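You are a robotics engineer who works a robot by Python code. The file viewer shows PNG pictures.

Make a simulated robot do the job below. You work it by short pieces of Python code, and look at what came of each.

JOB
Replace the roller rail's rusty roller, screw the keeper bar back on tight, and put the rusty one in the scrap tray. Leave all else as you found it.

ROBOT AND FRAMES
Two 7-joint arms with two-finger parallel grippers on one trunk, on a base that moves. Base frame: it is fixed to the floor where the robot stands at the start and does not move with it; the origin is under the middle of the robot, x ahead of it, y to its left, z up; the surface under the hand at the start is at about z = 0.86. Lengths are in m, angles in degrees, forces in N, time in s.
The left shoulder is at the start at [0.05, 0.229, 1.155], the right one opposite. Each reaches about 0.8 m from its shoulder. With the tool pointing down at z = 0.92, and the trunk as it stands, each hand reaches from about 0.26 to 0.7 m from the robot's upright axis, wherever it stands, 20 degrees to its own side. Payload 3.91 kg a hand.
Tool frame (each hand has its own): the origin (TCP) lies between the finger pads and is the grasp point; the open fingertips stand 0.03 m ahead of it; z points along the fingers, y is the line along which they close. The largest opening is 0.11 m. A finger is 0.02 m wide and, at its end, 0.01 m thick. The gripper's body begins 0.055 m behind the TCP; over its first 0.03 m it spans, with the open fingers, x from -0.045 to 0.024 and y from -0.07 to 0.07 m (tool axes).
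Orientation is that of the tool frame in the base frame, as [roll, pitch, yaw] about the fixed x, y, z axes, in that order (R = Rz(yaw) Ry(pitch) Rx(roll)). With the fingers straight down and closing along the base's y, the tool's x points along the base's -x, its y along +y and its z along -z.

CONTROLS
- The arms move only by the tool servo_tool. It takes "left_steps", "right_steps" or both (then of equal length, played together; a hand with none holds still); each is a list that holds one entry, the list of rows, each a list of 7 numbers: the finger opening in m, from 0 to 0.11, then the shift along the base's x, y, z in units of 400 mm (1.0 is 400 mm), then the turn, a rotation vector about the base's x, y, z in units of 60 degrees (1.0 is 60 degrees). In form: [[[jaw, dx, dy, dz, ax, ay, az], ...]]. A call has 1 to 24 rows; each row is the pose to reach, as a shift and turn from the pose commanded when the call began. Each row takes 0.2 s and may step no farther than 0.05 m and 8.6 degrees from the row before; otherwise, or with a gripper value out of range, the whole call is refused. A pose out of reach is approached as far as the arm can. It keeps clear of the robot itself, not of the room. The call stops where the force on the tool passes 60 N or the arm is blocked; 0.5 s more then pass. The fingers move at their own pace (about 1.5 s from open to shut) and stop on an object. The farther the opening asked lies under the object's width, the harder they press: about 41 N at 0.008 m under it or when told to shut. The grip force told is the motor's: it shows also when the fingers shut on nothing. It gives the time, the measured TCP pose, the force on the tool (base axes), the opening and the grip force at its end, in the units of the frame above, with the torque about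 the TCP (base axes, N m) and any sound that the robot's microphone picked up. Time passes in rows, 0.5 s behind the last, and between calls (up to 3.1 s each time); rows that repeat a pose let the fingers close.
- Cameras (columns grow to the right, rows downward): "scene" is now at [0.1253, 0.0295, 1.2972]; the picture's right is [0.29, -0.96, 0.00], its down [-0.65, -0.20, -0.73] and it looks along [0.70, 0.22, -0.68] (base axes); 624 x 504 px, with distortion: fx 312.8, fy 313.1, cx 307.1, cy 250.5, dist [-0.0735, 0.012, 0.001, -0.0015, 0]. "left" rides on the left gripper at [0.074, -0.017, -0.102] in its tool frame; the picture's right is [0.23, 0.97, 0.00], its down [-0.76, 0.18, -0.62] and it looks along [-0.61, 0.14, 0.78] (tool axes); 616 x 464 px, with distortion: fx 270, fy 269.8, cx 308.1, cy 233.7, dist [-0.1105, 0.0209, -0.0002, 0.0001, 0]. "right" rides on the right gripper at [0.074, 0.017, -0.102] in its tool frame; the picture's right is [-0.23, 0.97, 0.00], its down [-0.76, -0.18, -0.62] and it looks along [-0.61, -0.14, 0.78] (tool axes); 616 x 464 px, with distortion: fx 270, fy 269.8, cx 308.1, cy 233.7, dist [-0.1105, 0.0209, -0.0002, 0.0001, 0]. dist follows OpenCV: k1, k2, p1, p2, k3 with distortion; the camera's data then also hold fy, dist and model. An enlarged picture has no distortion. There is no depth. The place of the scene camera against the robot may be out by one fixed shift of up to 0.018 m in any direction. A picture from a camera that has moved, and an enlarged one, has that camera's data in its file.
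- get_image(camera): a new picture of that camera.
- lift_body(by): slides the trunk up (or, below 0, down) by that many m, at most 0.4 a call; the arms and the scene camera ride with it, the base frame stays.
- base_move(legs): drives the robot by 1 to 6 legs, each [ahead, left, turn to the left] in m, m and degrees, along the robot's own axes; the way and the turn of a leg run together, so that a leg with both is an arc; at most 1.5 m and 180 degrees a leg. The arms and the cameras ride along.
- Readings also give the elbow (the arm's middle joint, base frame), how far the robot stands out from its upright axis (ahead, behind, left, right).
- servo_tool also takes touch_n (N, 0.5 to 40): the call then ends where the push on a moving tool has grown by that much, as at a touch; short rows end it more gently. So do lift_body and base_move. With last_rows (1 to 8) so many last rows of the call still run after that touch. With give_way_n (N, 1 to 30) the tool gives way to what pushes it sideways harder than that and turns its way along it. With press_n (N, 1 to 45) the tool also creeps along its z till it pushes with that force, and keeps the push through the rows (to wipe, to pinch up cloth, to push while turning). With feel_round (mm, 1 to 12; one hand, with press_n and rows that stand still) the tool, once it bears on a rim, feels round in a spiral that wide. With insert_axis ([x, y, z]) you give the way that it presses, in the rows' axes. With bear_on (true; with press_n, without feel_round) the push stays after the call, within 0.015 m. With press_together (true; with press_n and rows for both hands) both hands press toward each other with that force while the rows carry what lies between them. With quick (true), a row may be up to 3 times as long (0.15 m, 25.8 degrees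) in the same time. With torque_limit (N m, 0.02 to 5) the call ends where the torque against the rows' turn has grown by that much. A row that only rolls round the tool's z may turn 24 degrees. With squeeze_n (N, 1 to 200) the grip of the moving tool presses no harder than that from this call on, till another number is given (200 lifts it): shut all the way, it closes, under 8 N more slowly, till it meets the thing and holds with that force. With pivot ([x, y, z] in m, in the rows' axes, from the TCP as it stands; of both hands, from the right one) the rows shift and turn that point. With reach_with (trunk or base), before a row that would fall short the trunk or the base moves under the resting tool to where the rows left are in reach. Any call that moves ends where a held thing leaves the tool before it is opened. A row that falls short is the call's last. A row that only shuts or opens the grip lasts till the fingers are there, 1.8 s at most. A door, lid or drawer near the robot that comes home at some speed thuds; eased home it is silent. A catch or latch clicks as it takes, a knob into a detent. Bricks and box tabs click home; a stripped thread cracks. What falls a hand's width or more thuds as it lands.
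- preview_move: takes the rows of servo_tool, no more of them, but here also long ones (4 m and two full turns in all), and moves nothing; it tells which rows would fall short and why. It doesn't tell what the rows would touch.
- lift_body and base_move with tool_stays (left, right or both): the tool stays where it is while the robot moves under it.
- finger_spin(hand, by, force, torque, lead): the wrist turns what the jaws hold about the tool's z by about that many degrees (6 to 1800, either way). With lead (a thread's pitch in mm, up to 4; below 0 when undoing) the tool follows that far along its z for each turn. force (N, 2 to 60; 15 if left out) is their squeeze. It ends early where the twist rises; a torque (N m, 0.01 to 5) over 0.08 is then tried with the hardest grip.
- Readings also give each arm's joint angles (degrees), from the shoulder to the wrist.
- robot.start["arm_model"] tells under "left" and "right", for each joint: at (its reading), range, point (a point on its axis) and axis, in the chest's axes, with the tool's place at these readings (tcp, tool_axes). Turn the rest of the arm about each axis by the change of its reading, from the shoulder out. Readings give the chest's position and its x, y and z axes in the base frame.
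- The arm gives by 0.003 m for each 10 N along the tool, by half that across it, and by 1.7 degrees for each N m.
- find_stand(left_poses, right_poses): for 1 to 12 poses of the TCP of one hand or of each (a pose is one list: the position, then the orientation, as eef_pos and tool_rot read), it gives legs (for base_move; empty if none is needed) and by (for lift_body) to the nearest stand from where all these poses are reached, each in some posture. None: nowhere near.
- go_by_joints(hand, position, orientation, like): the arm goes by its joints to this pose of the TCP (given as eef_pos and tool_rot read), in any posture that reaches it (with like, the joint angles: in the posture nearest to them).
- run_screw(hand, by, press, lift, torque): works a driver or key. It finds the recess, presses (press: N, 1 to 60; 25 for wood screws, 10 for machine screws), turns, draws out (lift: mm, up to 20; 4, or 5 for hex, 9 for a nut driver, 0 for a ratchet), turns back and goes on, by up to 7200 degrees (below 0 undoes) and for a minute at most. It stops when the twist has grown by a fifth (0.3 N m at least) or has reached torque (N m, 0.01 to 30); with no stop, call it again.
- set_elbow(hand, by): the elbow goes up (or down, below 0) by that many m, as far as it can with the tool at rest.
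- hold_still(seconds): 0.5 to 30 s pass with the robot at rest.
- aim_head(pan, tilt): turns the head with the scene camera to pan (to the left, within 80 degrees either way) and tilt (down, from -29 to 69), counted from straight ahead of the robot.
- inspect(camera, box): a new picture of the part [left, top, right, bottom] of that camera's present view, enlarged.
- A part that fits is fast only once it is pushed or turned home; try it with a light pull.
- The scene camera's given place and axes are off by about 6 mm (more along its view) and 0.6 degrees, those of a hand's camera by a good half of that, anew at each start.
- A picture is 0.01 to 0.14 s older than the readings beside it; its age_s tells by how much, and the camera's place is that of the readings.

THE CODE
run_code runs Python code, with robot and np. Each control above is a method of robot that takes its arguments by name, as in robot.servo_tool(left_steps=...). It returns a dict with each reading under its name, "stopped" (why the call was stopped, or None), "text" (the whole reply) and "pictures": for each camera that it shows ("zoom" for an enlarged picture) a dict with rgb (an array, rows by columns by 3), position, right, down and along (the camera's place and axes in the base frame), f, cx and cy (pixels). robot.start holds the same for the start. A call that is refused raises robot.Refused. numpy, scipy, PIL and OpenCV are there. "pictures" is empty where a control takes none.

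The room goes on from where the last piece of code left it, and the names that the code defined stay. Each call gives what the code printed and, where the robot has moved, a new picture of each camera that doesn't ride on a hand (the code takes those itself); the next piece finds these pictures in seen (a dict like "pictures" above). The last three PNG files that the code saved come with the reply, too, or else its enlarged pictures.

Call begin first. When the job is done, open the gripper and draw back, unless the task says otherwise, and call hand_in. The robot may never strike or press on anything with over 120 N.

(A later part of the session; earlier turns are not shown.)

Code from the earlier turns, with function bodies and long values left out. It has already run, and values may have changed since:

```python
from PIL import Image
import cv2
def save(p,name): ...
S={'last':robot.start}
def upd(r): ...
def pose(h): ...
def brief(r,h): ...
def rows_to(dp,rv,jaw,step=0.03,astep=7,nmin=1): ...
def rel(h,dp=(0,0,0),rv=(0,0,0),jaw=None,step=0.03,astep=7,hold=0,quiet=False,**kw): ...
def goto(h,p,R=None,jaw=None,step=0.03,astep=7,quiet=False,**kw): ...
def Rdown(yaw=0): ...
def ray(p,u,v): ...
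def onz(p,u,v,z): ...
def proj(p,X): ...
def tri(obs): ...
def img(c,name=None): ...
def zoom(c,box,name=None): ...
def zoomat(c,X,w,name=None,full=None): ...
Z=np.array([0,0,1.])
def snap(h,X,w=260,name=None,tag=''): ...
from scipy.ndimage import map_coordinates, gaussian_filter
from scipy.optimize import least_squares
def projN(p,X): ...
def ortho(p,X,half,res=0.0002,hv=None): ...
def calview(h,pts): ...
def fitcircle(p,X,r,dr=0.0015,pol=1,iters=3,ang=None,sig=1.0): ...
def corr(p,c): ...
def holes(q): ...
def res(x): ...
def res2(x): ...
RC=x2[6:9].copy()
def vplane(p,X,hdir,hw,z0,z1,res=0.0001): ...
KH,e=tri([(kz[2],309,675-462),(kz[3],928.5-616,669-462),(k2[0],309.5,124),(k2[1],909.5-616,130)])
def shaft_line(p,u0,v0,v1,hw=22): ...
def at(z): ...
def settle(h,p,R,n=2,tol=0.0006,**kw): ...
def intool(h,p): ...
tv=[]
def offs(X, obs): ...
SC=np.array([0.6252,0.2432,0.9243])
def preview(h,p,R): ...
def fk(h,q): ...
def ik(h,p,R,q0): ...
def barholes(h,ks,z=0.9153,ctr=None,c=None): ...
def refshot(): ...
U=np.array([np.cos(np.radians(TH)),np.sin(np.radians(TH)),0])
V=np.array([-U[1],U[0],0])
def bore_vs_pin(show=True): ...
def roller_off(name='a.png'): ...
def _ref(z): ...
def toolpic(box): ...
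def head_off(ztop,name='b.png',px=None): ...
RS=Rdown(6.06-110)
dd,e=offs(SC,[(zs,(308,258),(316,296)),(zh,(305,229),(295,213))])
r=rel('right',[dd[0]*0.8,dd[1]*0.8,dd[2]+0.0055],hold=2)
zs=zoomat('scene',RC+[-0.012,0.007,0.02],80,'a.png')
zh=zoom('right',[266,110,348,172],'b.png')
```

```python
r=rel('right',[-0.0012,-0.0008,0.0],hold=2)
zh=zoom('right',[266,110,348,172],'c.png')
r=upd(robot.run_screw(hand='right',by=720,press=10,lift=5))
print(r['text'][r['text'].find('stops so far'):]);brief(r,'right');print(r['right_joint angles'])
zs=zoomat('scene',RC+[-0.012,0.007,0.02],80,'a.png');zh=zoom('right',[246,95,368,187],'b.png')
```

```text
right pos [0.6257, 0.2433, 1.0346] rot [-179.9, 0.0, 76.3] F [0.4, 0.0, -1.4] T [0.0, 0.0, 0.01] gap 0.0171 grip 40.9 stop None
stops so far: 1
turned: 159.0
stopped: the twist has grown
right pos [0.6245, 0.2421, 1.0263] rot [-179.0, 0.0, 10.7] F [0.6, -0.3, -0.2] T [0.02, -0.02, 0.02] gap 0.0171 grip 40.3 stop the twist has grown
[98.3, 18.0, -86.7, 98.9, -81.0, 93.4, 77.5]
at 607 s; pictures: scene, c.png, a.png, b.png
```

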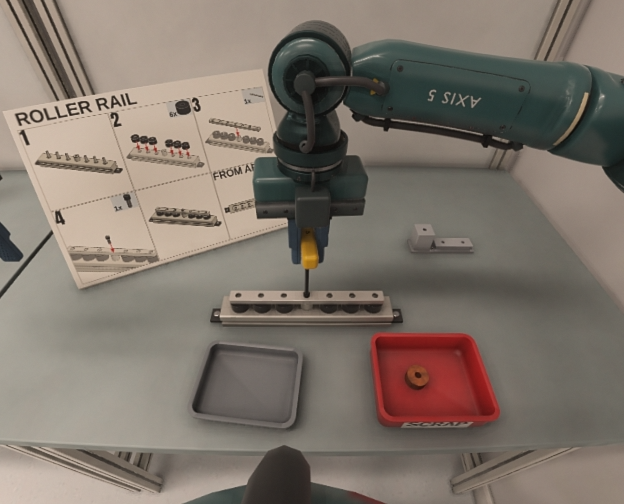

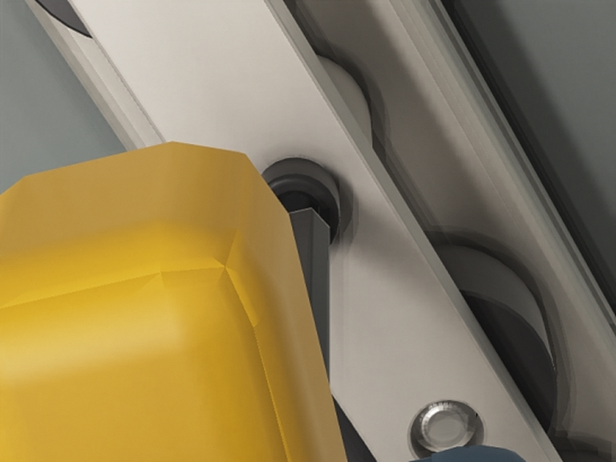

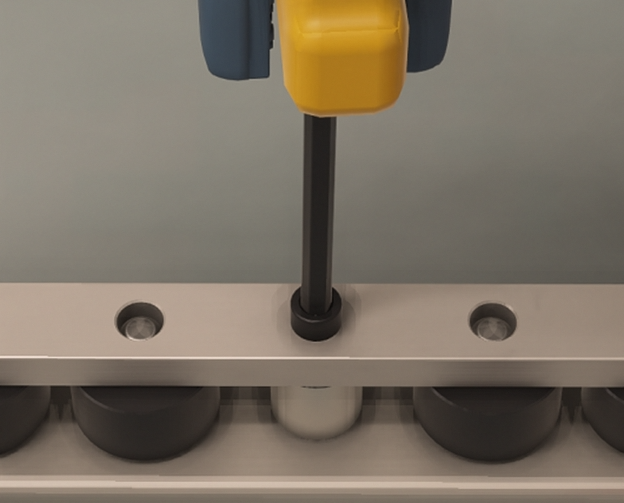

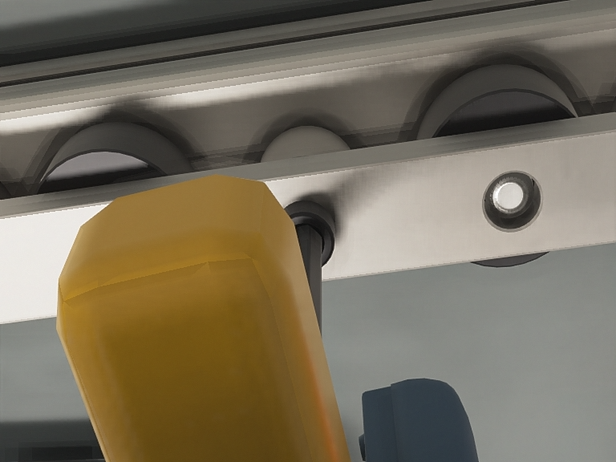

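```python
log=[]
for i in range(14):
    r=rel('right',rv=[0,0,-2.0],hold=3,quiet=True)
    log.append((r['right_tool_rot'][2],r['right_torque'][2],r['right_finger_gap'],r['right_grasp_force']))
    print(log[-1],r['right_force'],r['stopped'],[l for l in r['text'].split('\n') if 'sound' in l or 'heard' in l])
    if abs(r['right_torque'][2])>0.55 or r['stopped']:break
zh=zoom('right',[246,95,368,187],'b.png')
```

```text
(8.8, 0.09, 0.0171, 40.5) [-1.3, 0.1, -0.1] None []
(7.1, 0.22, 0.0171, 40.8) [-2.2, 1.0, 0.6] None []
(5.2, 0.29, 0.0171, 41.6) [-3.2, 1.2, -1.3] None []
(2.9, 0.23, 0.0171, 41.2) [-3.1, 0.8, -0.5] None []
(1.1, 0.28, 0.0171, 40.9) [-3.2, 2.0, -0.2] None []
(-0.9, 0.28, 0.0171, 41.4) [-2.4, 1.4, -0.5] None []
(-2.7, 0.36, 0.0171, 40.7) [-3.4, 1.5, -0.2] None []
(-4.7, 0.32, 0.0171, 41.3) [-1.0, 1.0, -0.5] None []
(-6.8, 0.33, 0.0171, 40.8) [-2.7, 3.0, 0.5] None []
(-8.7, 0.35, 0.0171, 41.1) [-2.6, 0.9, 2.7] None []
(-10.7, 0.34, 0.0171, 40.9) [-2.9, 3.7, -0.8] None []
(-12.5, 0.34, 0.0171, 40.3) [-2.5, 3.2, -0.2] None []
(-14.6, 0.34, 0.0171, 40.6) [-1.8, 3.3, 0.3] None []
(-17.0, 0.36, 0.0171, 41.1) [-1.4, 2.3, -0.2] None []
at 620 s; pictures: scene, b.png
```

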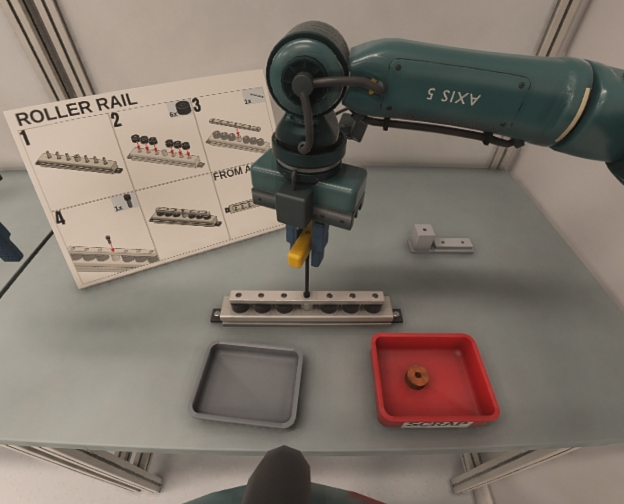

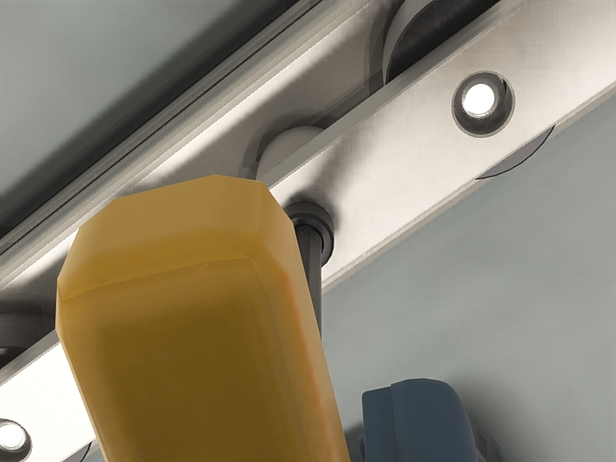

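```python
def tighten(n,da,lim):
    for i in range(n):
        F=np.array(S['last']['right_force'])
        r=rel('right',dp=[F[0]*5e-5,F[1]*5e-5,0],rv=[0,0,-da],astep=2.1,hold=4,quiet=True)
        log.append((r['right_tool_rot'][2],r['right_torque'][2],r['right_finger_gap'],r['right_grasp_force']))
        print(log[-1],r['right_force'],r['right_eef_pos'][2],r['right_joint angles'][6],r['stopped'],[l for l in r['text'].split('\n') if 'sound' in l or 'heard' in l or 'crack' in l])
        if abs(r['right_torque'][2])>lim or r['stopped'] or r['right_joint angles'][6]>160:break
tighten(14,4,0.8)
zh=zoom('right',[246,95,368,187],'b.png');zs=zoomat('scene',RC+[-0.012,0.007,0.02],80,'a.png')
```

```text
(-20.7, 0.34, 0.0171, 41.1) [-0.7, 3.9, -1.6] 1.0253 108.6 None []
(-24.7, 0.33, 0.0171, 41.0) [-1.7, 2.6, -0.1] 1.0264 112.9 None []
(-28.8, 0.34, 0.0171, 41.3) [-1.3, 2.8, 0.0] 1.0264 117.0 None []
(-32.6, 0.43, 0.0171, 41.2) [-1.1, 3.5, 1.0] 1.0255 120.9 None []
(-36.6, 0.36, 0.0171, 41.1) [-0.6, 0.8, 0.0] 1.0275 124.6 None []
(-40.7, 0.33, 0.0171, 40.4) [-2.3, 3.5, -1.2] 1.0272 128.9 None []
(-44.8, 0.42, 0.0172, 41.1) [-0.4, 3.1, 0.6] 1.0272 133.2 None []
(-48.7, 0.4, 0.0172, 41.1) [-1.7, 4.1, 0.4] 1.0272 137.0 None []
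(-52.5, 0.48, 0.0172, 40.8) [-0.5, 1.6, 0.0] 1.0272 140.9 None []
(-56.7, 0.48, 0.0172, 41.2) [0.2, 1.1, -0.3] 1.0272 145.0 None []
(-60.4, 0.53, 0.0172, 41.6) [-1.9, 2.0, -0.2] 1.0272 148.7 None []
(-64.6, 0.48, 0.0172, 40.8) [-0.8, 2.7, -0.5] 1.0272 152.6 None []
(-68.5, 0.58, 0.0172, 41.4) [0.0, 2.9, -0.7] 1.0268 156.8 None []
(-72.5, 0.51, 0.0172, 41.1) [-0.9, 3.5, 1.6] 1.0268 160.6 None []
at 639 s; pictures: scene, b.png, a.png
```

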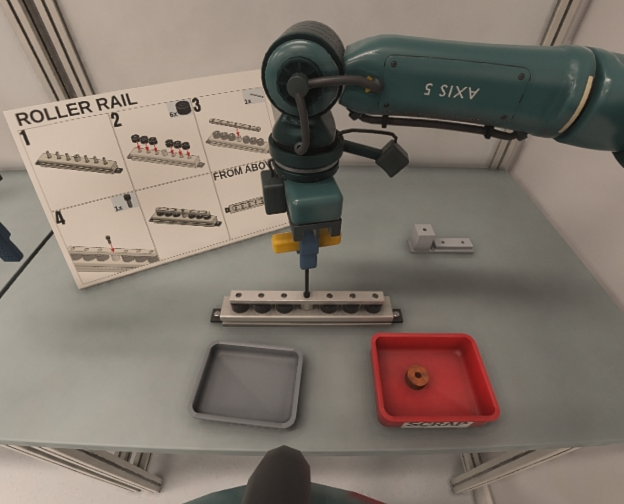

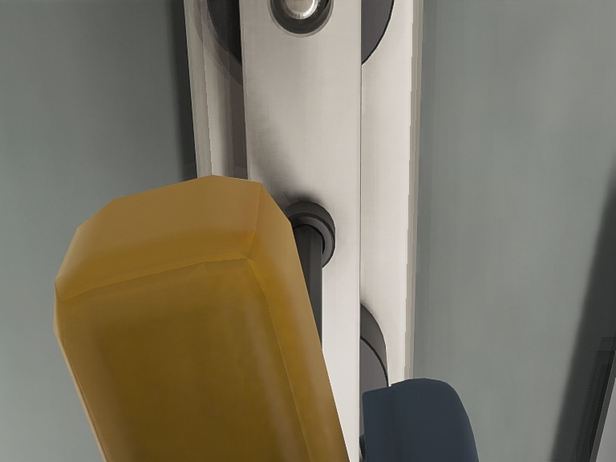

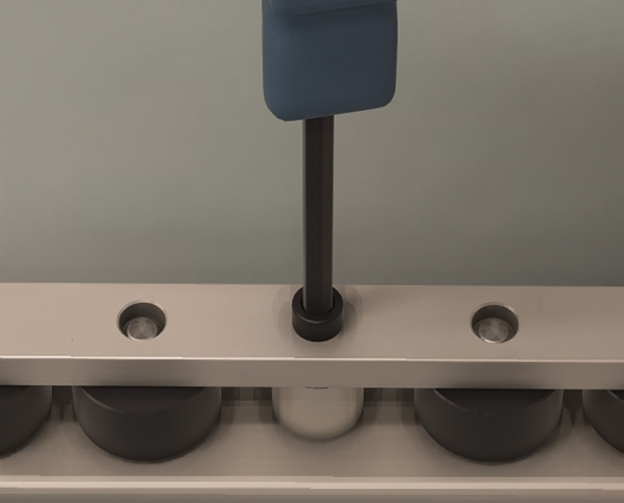

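```python
for i in range(4):
    r=rel('right',rv=[0,0,1.5],hold=3,quiet=True);print(r['right_tool_rot'],r['right_torque'],r['right_force'])
    if r['right_torque'][2]<0.08:break
YAWout=pose('right')[1].as_euler('xyz',degrees=True)[2];Pout,Rout=pose('right')
r=rel('right',[0,0,0.012],step=0.001,touch_n=10)
if not r['stopped']:
    r=rel('right',[0,0,0.025],step=0.005)
    tv2=[]
    for yaw in (-200,-110,-20):
        Rr=Rdown(6.06+yaw)
        r=goto('right',RC+[0,0,0.15]+0.0*Rr.apply([1,0,0]),Rr,astep=8,quiet=True)
        upd(robot.hold_still(seconds=0.5));P,R=pose('right')
        tv2.append(dict(P=P,R=R,zh=zoom('right',[256,100,358,177])))
    Image.fromarray(np.vstack([np.hstack([t['zh']['rgb'][:300] for t in tv]),np.hstack([t['zh']['rgb'][:300] for t in tv2[::-1]])])).save('a.png')
```

```text
[-179.1, 0.3, -71.8] [0.07, 0.16, 0.19] [-1.5, 2.3, -0.1]
[-179.1, 0.3, -70.4] [0.15, 0.19, 0.02] [-1.8, 1.5, 1.9]
right pos [0.6236, 0.2447, 1.0382] rot [-178.9, 0.0, -70.4] F [0.0, 0.8, -0.7] T [0.03, 0.0, -0.01] gap 0.0172 grip 41.0 stop None
right pos [0.6217, 0.2436, 1.0624] rot [-178.9, 0.0, -70.5] F [-0.6, -0.3, -0.9] T [0.04, 0.02, -0.02] gap 0.0172 grip 41.1 stop None
at 654 s; pictures: scene, a.png
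```

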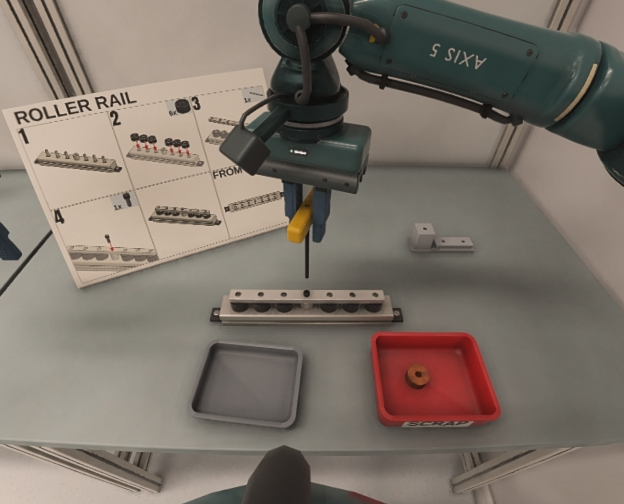

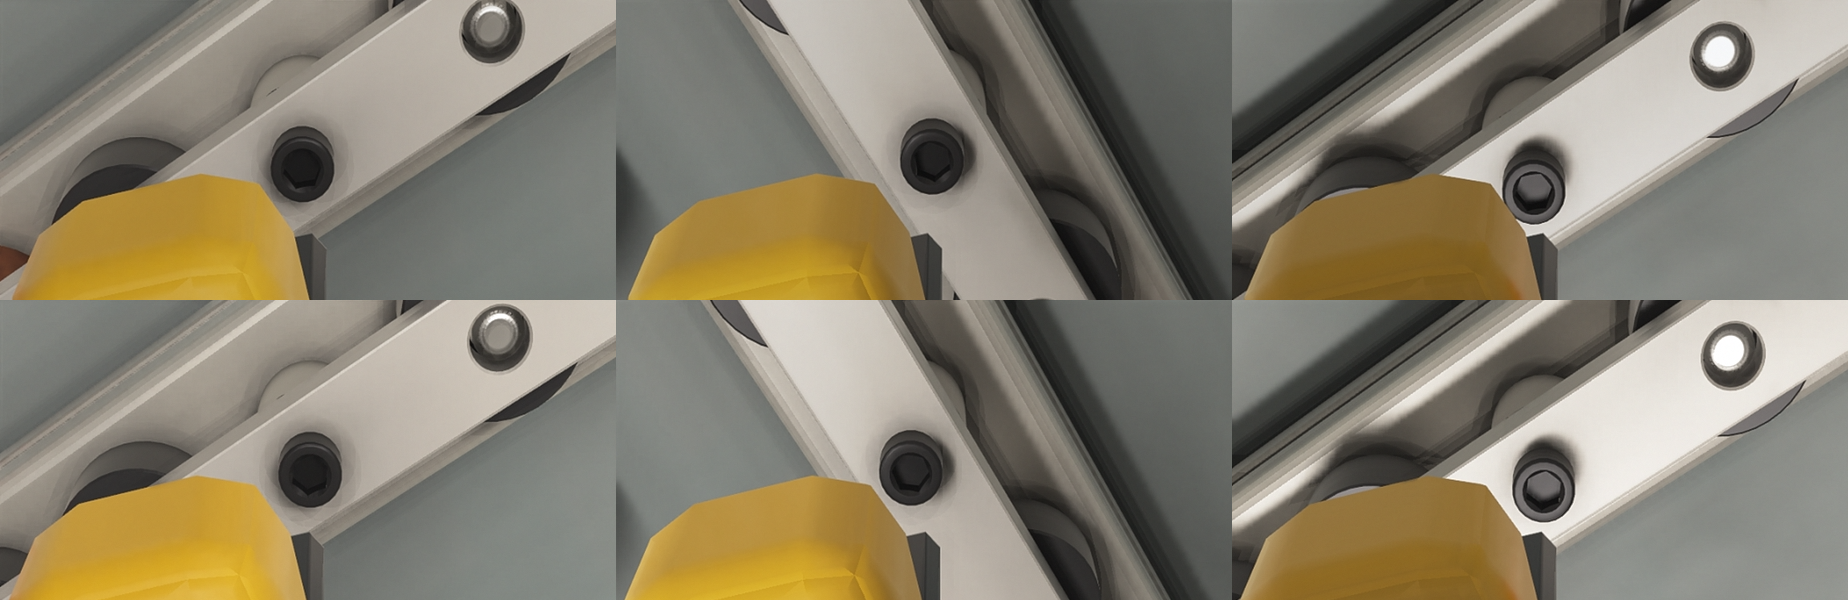

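```python
def head_h(p,px):
    p=corr(p,'right');g=gaussian_filter(p['rgb'].astype(float).mean(2),0.7)
    X=onz(p,*px,0.9213);cam=np.array(p['position']);a0=np.arctan2(*(cam-X)[1::-1])
    pts={}
    for nm,z,angs in(('top',0.9213,a0+np.pi+np.radians(np.arange(-60,61,3))),('base',0.9153,a0+np.radians(np.arange(-60,61,3)))):
        rr=np.arange(0.0042,0.0058,0.00001)
        G=np.array([X[0],X[1],z])+rr[None,:,None]*np.stack([np.cos(angs),np.sin(angs),0*angs],-1)[:,None,:]
        uv=projN(p,G);I=map_coordinates(g,[uv[...,1],uv[...,0]],order=3);k=np.gradient(I,axis=1).argmax(1);pts[nm]=uv[np.arange(len(k)),k]
    def f(q):
        o=[]
        for nm,z in(('top',0.9153+q[2]),('base',0.9153)):
            o+=[(np.linalg.norm(onz(p,u,v,z)[:2]-q[:2])-0.005)*1000 for u,v in pts[nm]]
        return np.array(o)
    s=least_squares(f,[X[0],X[1],0.006],loss='cauchy',f_scale=0.05,x_scale=1e-3);return round(s.x[2]*1000,2),round(float(np.median(abs(s.fun))),3)
print('orig',[head_h(t['zh'],h) for t,h in zip(tv,[(302,171),(931-616,163),(1533-1232,192)])])
print('now ',[head_h(t['zh'],h) for t,h in zip(tv2[::-1],[(310,176),(911-616,174),(1543-1232,190)])])
def crop(p,px):
    X=onz(corr(p,'right'),*px,0.9213);return ortho(corr(p,'right'),X,0.007,0.00005)[:280,:280]
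a=np.hstack([crop(t['zh'],h) for t,h in zip(tv,[(302,171),(931-616,163),(1533-1232,192)])]);b=np.hstack([crop(t['zh'],h) for t,h in zip(tv2[::-1],[(310,176),(911-616,174),(1543-1232,190)])])
Image.fromarray((255*(np.vstack([a,b])/255.)**0.5).astype(np.uint8)).save('a.png')
```

```text
orig [(np.float64(4.66), 0.016), (np.float64(4.62), 0.017), (np.float64(6.34), 0.188)]
now  [(np.float64(4.57), 0.016), (np.float64(4.37), 0.019), (np.float64(6.31), 0.058)]
at 654 s; pictures: a.png
```

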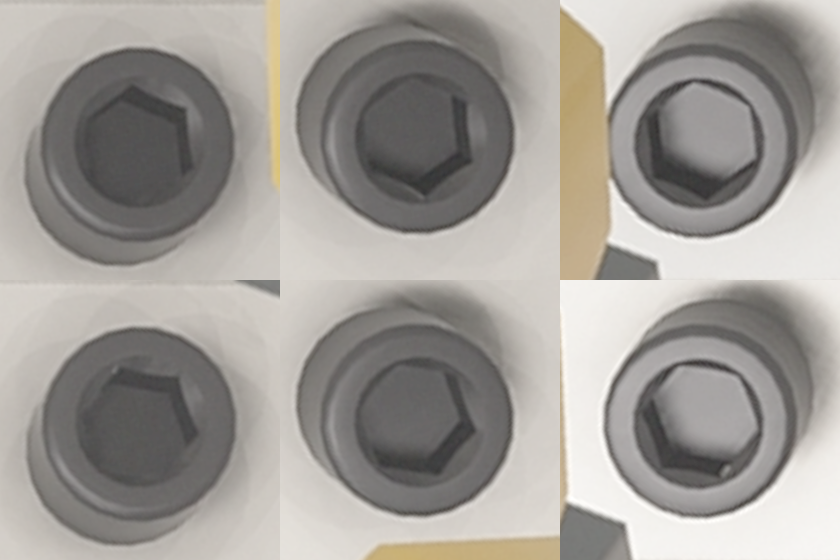

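```python
def head_hs(p,px):
    p=dict(p);p['position']=np.array(p['position'])+(np.array([0.6254,0.2434,0.9213])-onz(p,*px,0.9213))
    g=gaussian_filter(p['rgb'].astype(float).mean(2),0.7)
    X=np.array([0.6254,0.2434,0.9213]);cam=np.array(p['position']);a0=np.arctan2(*(cam-X)[1::-1]);pts={}
    for nm,z,angs in(('top',0.9213,a0+np.pi+np.radians(np.arange(-70,71,3))),('base',0.9153,a0+np.radians(np.arange(-70,71,3)))):
        rr=np.arange(0.0035,0.0062,0.00001)
        G=np.array([X[0],X[1],z])+rr[None,:,None]*np.stack([np.cos(angs),np.sin(angs),0*angs],-1)[:,None,:]
        uv=projN(p,G);I=map_coordinates(g,[uv[...,1],uv[...,0]],order=3);k=np.gradient(I,axis=1).argmax(1);pts[nm]=uv[np.arange(len(k)),k]
    def f(q):
        o=[]
        for nm,z in(('top',0.9153+q[2]),('base',0.9153)):
            o+=[(np.linalg.norm(onz(p,u,v,z)[:2]-q[:2])-0.0049)*1000 for u,v in pts[nm]]
        return np.array(o)
    s=least_squares(f,[X[0],X[1],0.006],loss='cauchy',f_scale=0.05,x_scale=1e-3);return round(float(s.x[2])*1000,2),round(float(np.median(abs(s.fun))),3)
print('orig',[head_hs(t['zs'],(315,338+k)) for t,k in zip(tv,(0,0,1))])
zs=zoomat('scene',RC+[-0.012,0.007,0.04],104,'a.png')
px=proj(zs,np.array([0.6254,0.2434,0.9213])-[0.0113,-0.0071,0]);print(px)
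print('now',head_hs(zs,px))
Image.fromarray(np.hstack([cv2.resize(z_['rgb'][300:400,265:365],None,fx=5,fy=5,interpolation=cv2.INTER_CUBIC) for z_ in(tv[0]['zs'],zs)])).save('a.png')
```

```text
orig [(5.2, 0.021), (5.2, 0.026), (5.21, 0.023)]
[314.9542 345.8604]
now (5.15, 0.021)
at 654 s; pictures: a.png
```

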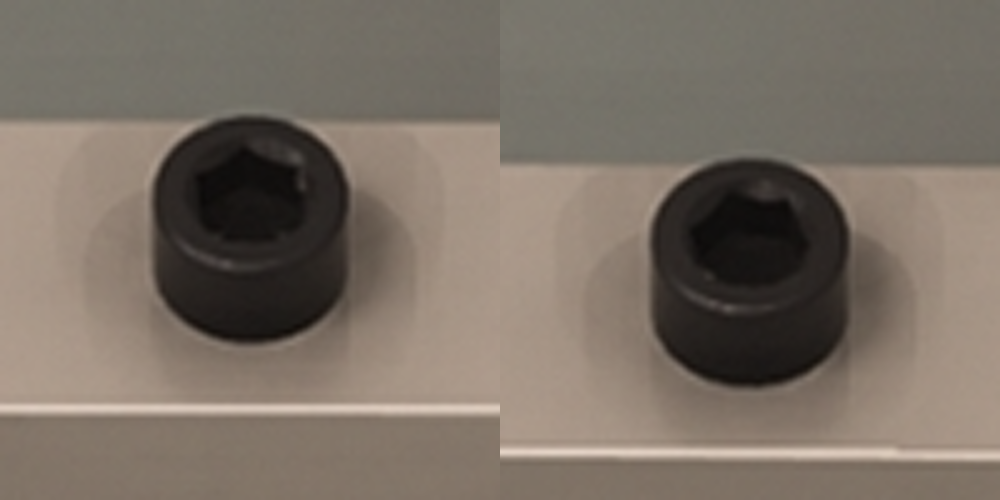

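```python
RKv=Rdown(5.1)
r=goto('right',[0.70,0.16,1.08],RKv)
r=goto('right',[0.8075,0.0410,1.06],RKv)
r=goto('right',[0.8075,0.0410,1.022],RKv,step=0.006,touch_n=4)
upd(robot.hold_still(seconds=0.5))
zs=zoomat('scene',KH+[-0.012,0.007,0.01],60,'a.png');zh=zoom('right',[266,110,348,172],'b.png')
```

```text
right pos [0.702, 0.1615, 1.0811] rot [-179.9, -0.1, -175.1] F [0.7, -0.1, -0.9] T [-0.02, 0.05, -0.05] gap 0.0171 grip 40.9 stop None
right pos [0.8073, 0.0415, 1.0577] rot [179.9, -0.1, -174.6] F [-0.6, -0.2, -1.0] T [0.01, 0.05, 0.0] gap 0.0171 grip 41.1 stop None
right pos [0.8048, 0.04, 1.0229] rot [180.0, 0.1, -175.2] F [0.9, 1.2, -0.8] T [0.02, -0.04, 0.01] gap 0.0171 grip 40.2 stop None
at 659 s; pictures: scene, a.png, b.png
```

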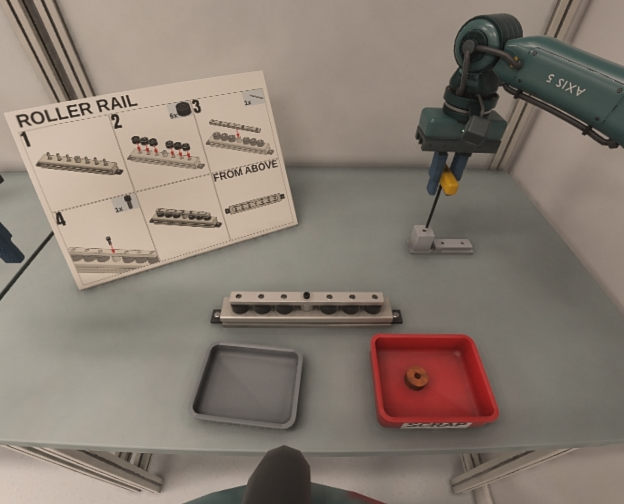

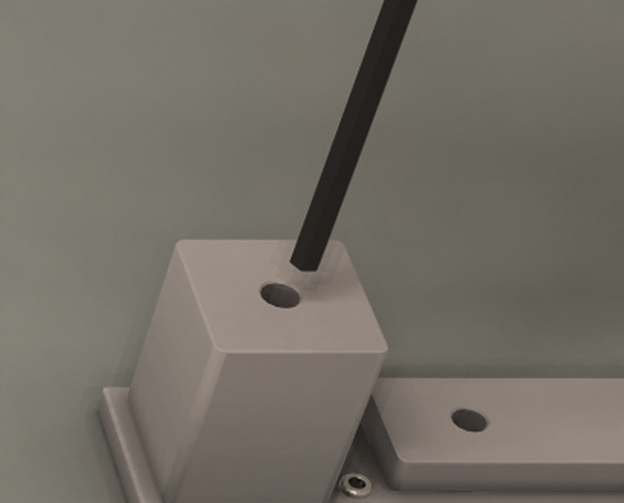

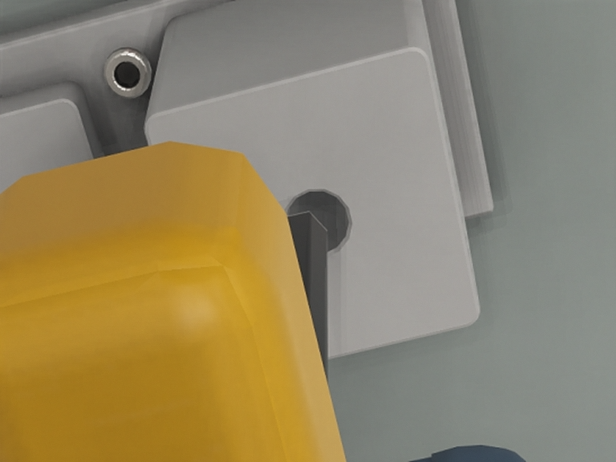

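```python
dd,e=offs(KH,[(zs,(304,265),(280,295)),(zh,(303,231),(319,221))]);print(dd,e)
r=rel('right',[dd[0],dd[1],dd[2]+0.003],hold=2)
zs=zoomat('scene',KH+[-0.012,0.007,0.01],60,'a.png');zh=zoom('right',[266,110,348,172],'b.png')
```

```text
[ 0.0025  0.0015 -0.0099] [-0.2194 -0.1134 -0.1498 -0.0449]
right pos [0.8095, 0.0395, 1.0163] rot [179.9, 0.2, -175.2] F [0.8, 0.3, -1.0] T [-0.01, 0.01, 0.01] gap 0.0171 grip 40.9 stop None
at 660 s; pictures: scene, a.png, b.png
```

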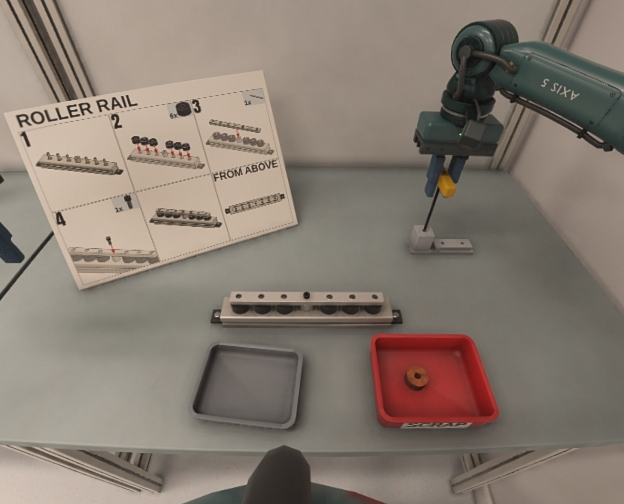

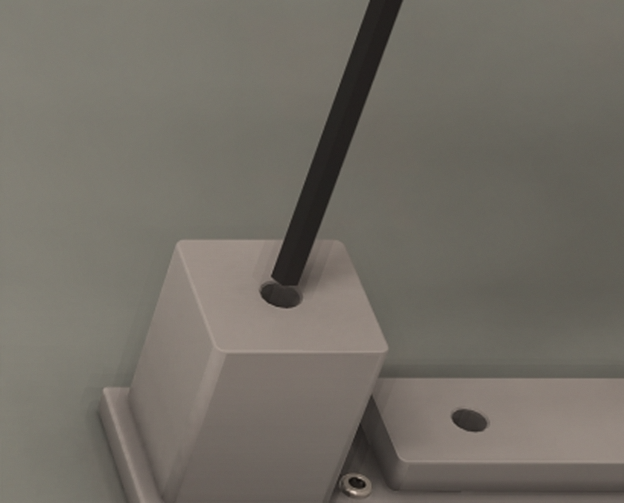

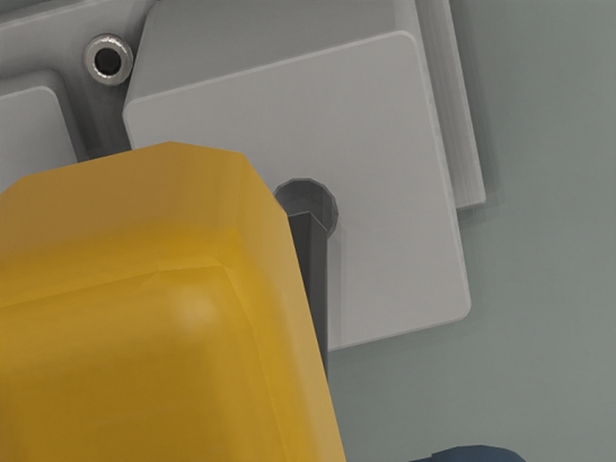

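```python
dd,e=offs(KH,[(zs,(285,280),(281,295)),(zh,(303,231),(305,211))]);print(dd,e)
r=rel('right',[dd[0]*0.8,dd[1]*0.8,-0.001],hold=2)
r=rel('right',[0,0,-0.046],step=0.002,touch_n=3)
zs=zoomat('scene',KH+[-0.012,0.007,0.03],100,'a.png')
```

```text
[-0.0013  0.0004 -0.0026] [-0.606  -0.3038 -0.3979 -0.1149]
right pos [0.8074, 0.0424, 1.0161] rot [180.0, 0.2, -175.2] F [1.1, 0.8, -1.1] T [0.02, 0.01, 0.01] gap 0.0171 grip 41.2 stop None
right pos [0.8068, 0.0415, 0.9738] rot [180.0, 0.2, -175.2] F [0.6, -0.9, 0.3] T [-0.01, -0.03, 0.02] gap 0.0171 grip 40.6 stop stopped in row 23 (right hand): the force on the tool changed by as much as was asked; the commanded pose now lies on the row's line, as far along as the tool got
at 666 s; pictures: scene, a.png
```

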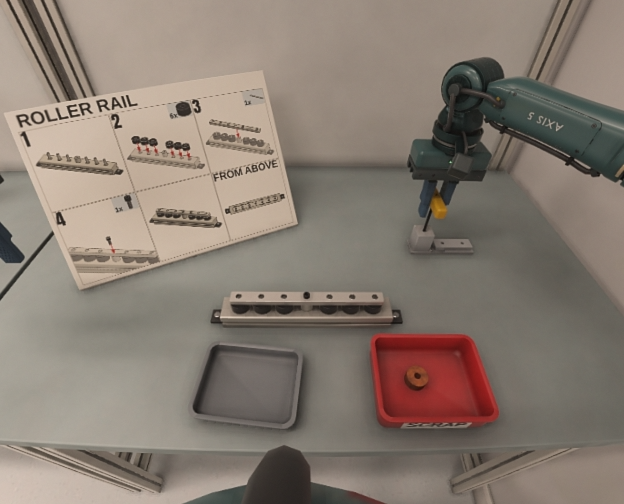

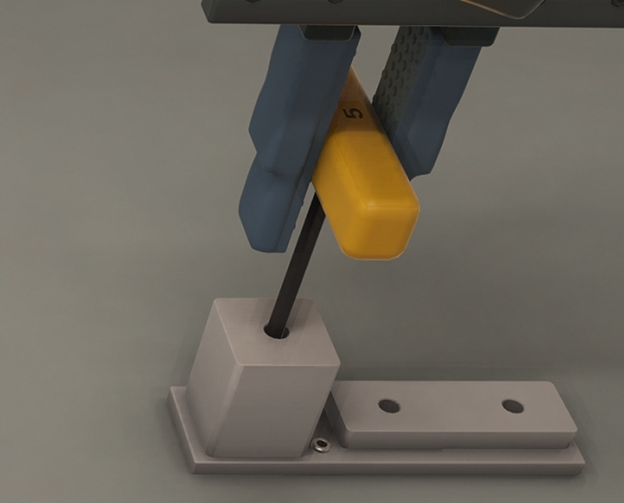

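```python
r=rel('right',jaw=0.045,hold=3)
r=rel('right',[0,0,0.09],step=0.015)
r=goto('right',[0.66,0.06,1.11],jaw=0.11);print(r['stands out'])
r=rel('left',[-0.02,0,0.04],jaw=0.11,hold=6)
r=upd(robot.hold_still(seconds=2));brief(r,'left');brief(r,'right')
zoom('scene',[200,235,410,404],'a.png');zoom('scene',[180,170,510,436],'b.png');
```

```text
right pos [0.807, 0.0429, 0.9741] rot [180.0, 0.2, -175.2] F [-0.3, 0.6, -1.0] T [-0.01, 0.01, 0.0] gap 0.0449 grip 0.0 stop None
right pos [0.8058, 0.0425, 1.0628] rot [179.9, 0.2, -175.2] F [-0.5, 0.0, 0.2] T [0.02, 0.01, -0.01] gap 0.0449 grip 0.0 stop None
right pos [0.662, 0.0608, 1.1105] rot [-179.9, 0.7, -175.1] F [0.7, 0.6, 0.7] T [0.0, 0.0, 0.01] gap 0.1097 grip 0.0 stop None
[0.473, 0.295, 0.59, 0.501]
left pos [0.5008, 0.5686, 1.1124] rot [-180.0, -0.1, 95.8] F [1.0, 1.2, 0.5] T [0.02, -0.02, -0.02] gap 0.11 grip 0.2 stop None
left pos [0.5008, 0.5686, 1.1124] rot [-180.0, -0.1, 95.8] F [-0.7, -0.7, -0.8] T [0.02, 0.0, -0.03] gap 0.11 grip 0.0 stop None
right pos [0.6623, 0.0607, 1.1103] rot [-179.9, 0.4, -175.0] F [0.1, 0.1, 0.1] T [0.01, 0.02, 0.02] gap 0.1097 grip 0.0 stop None
at 674 s; pictures: scene, a.png, b.png
```

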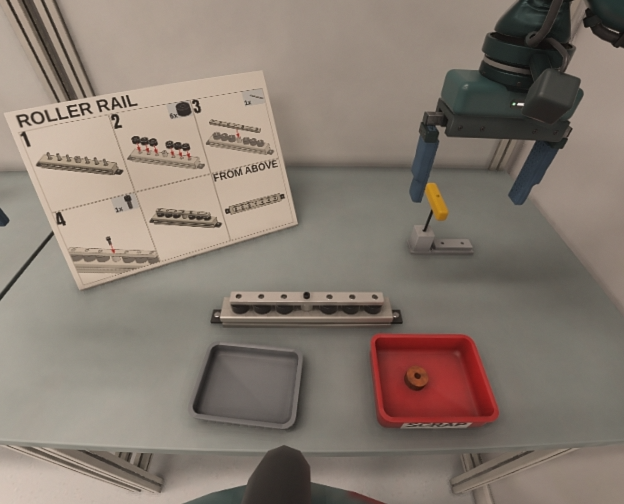

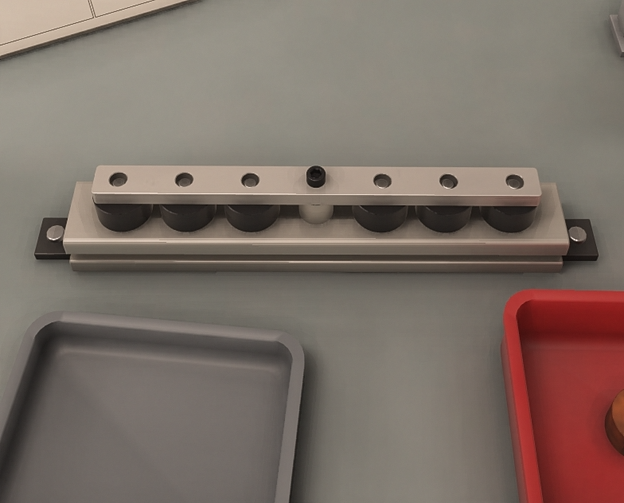

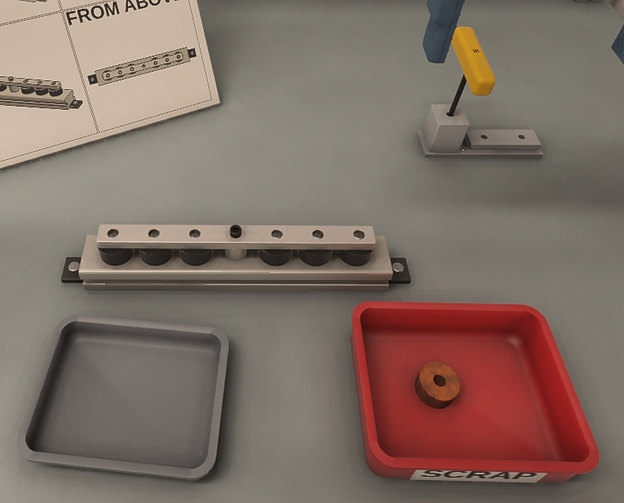

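Request:
hand_in()

```text
Handed in.
```

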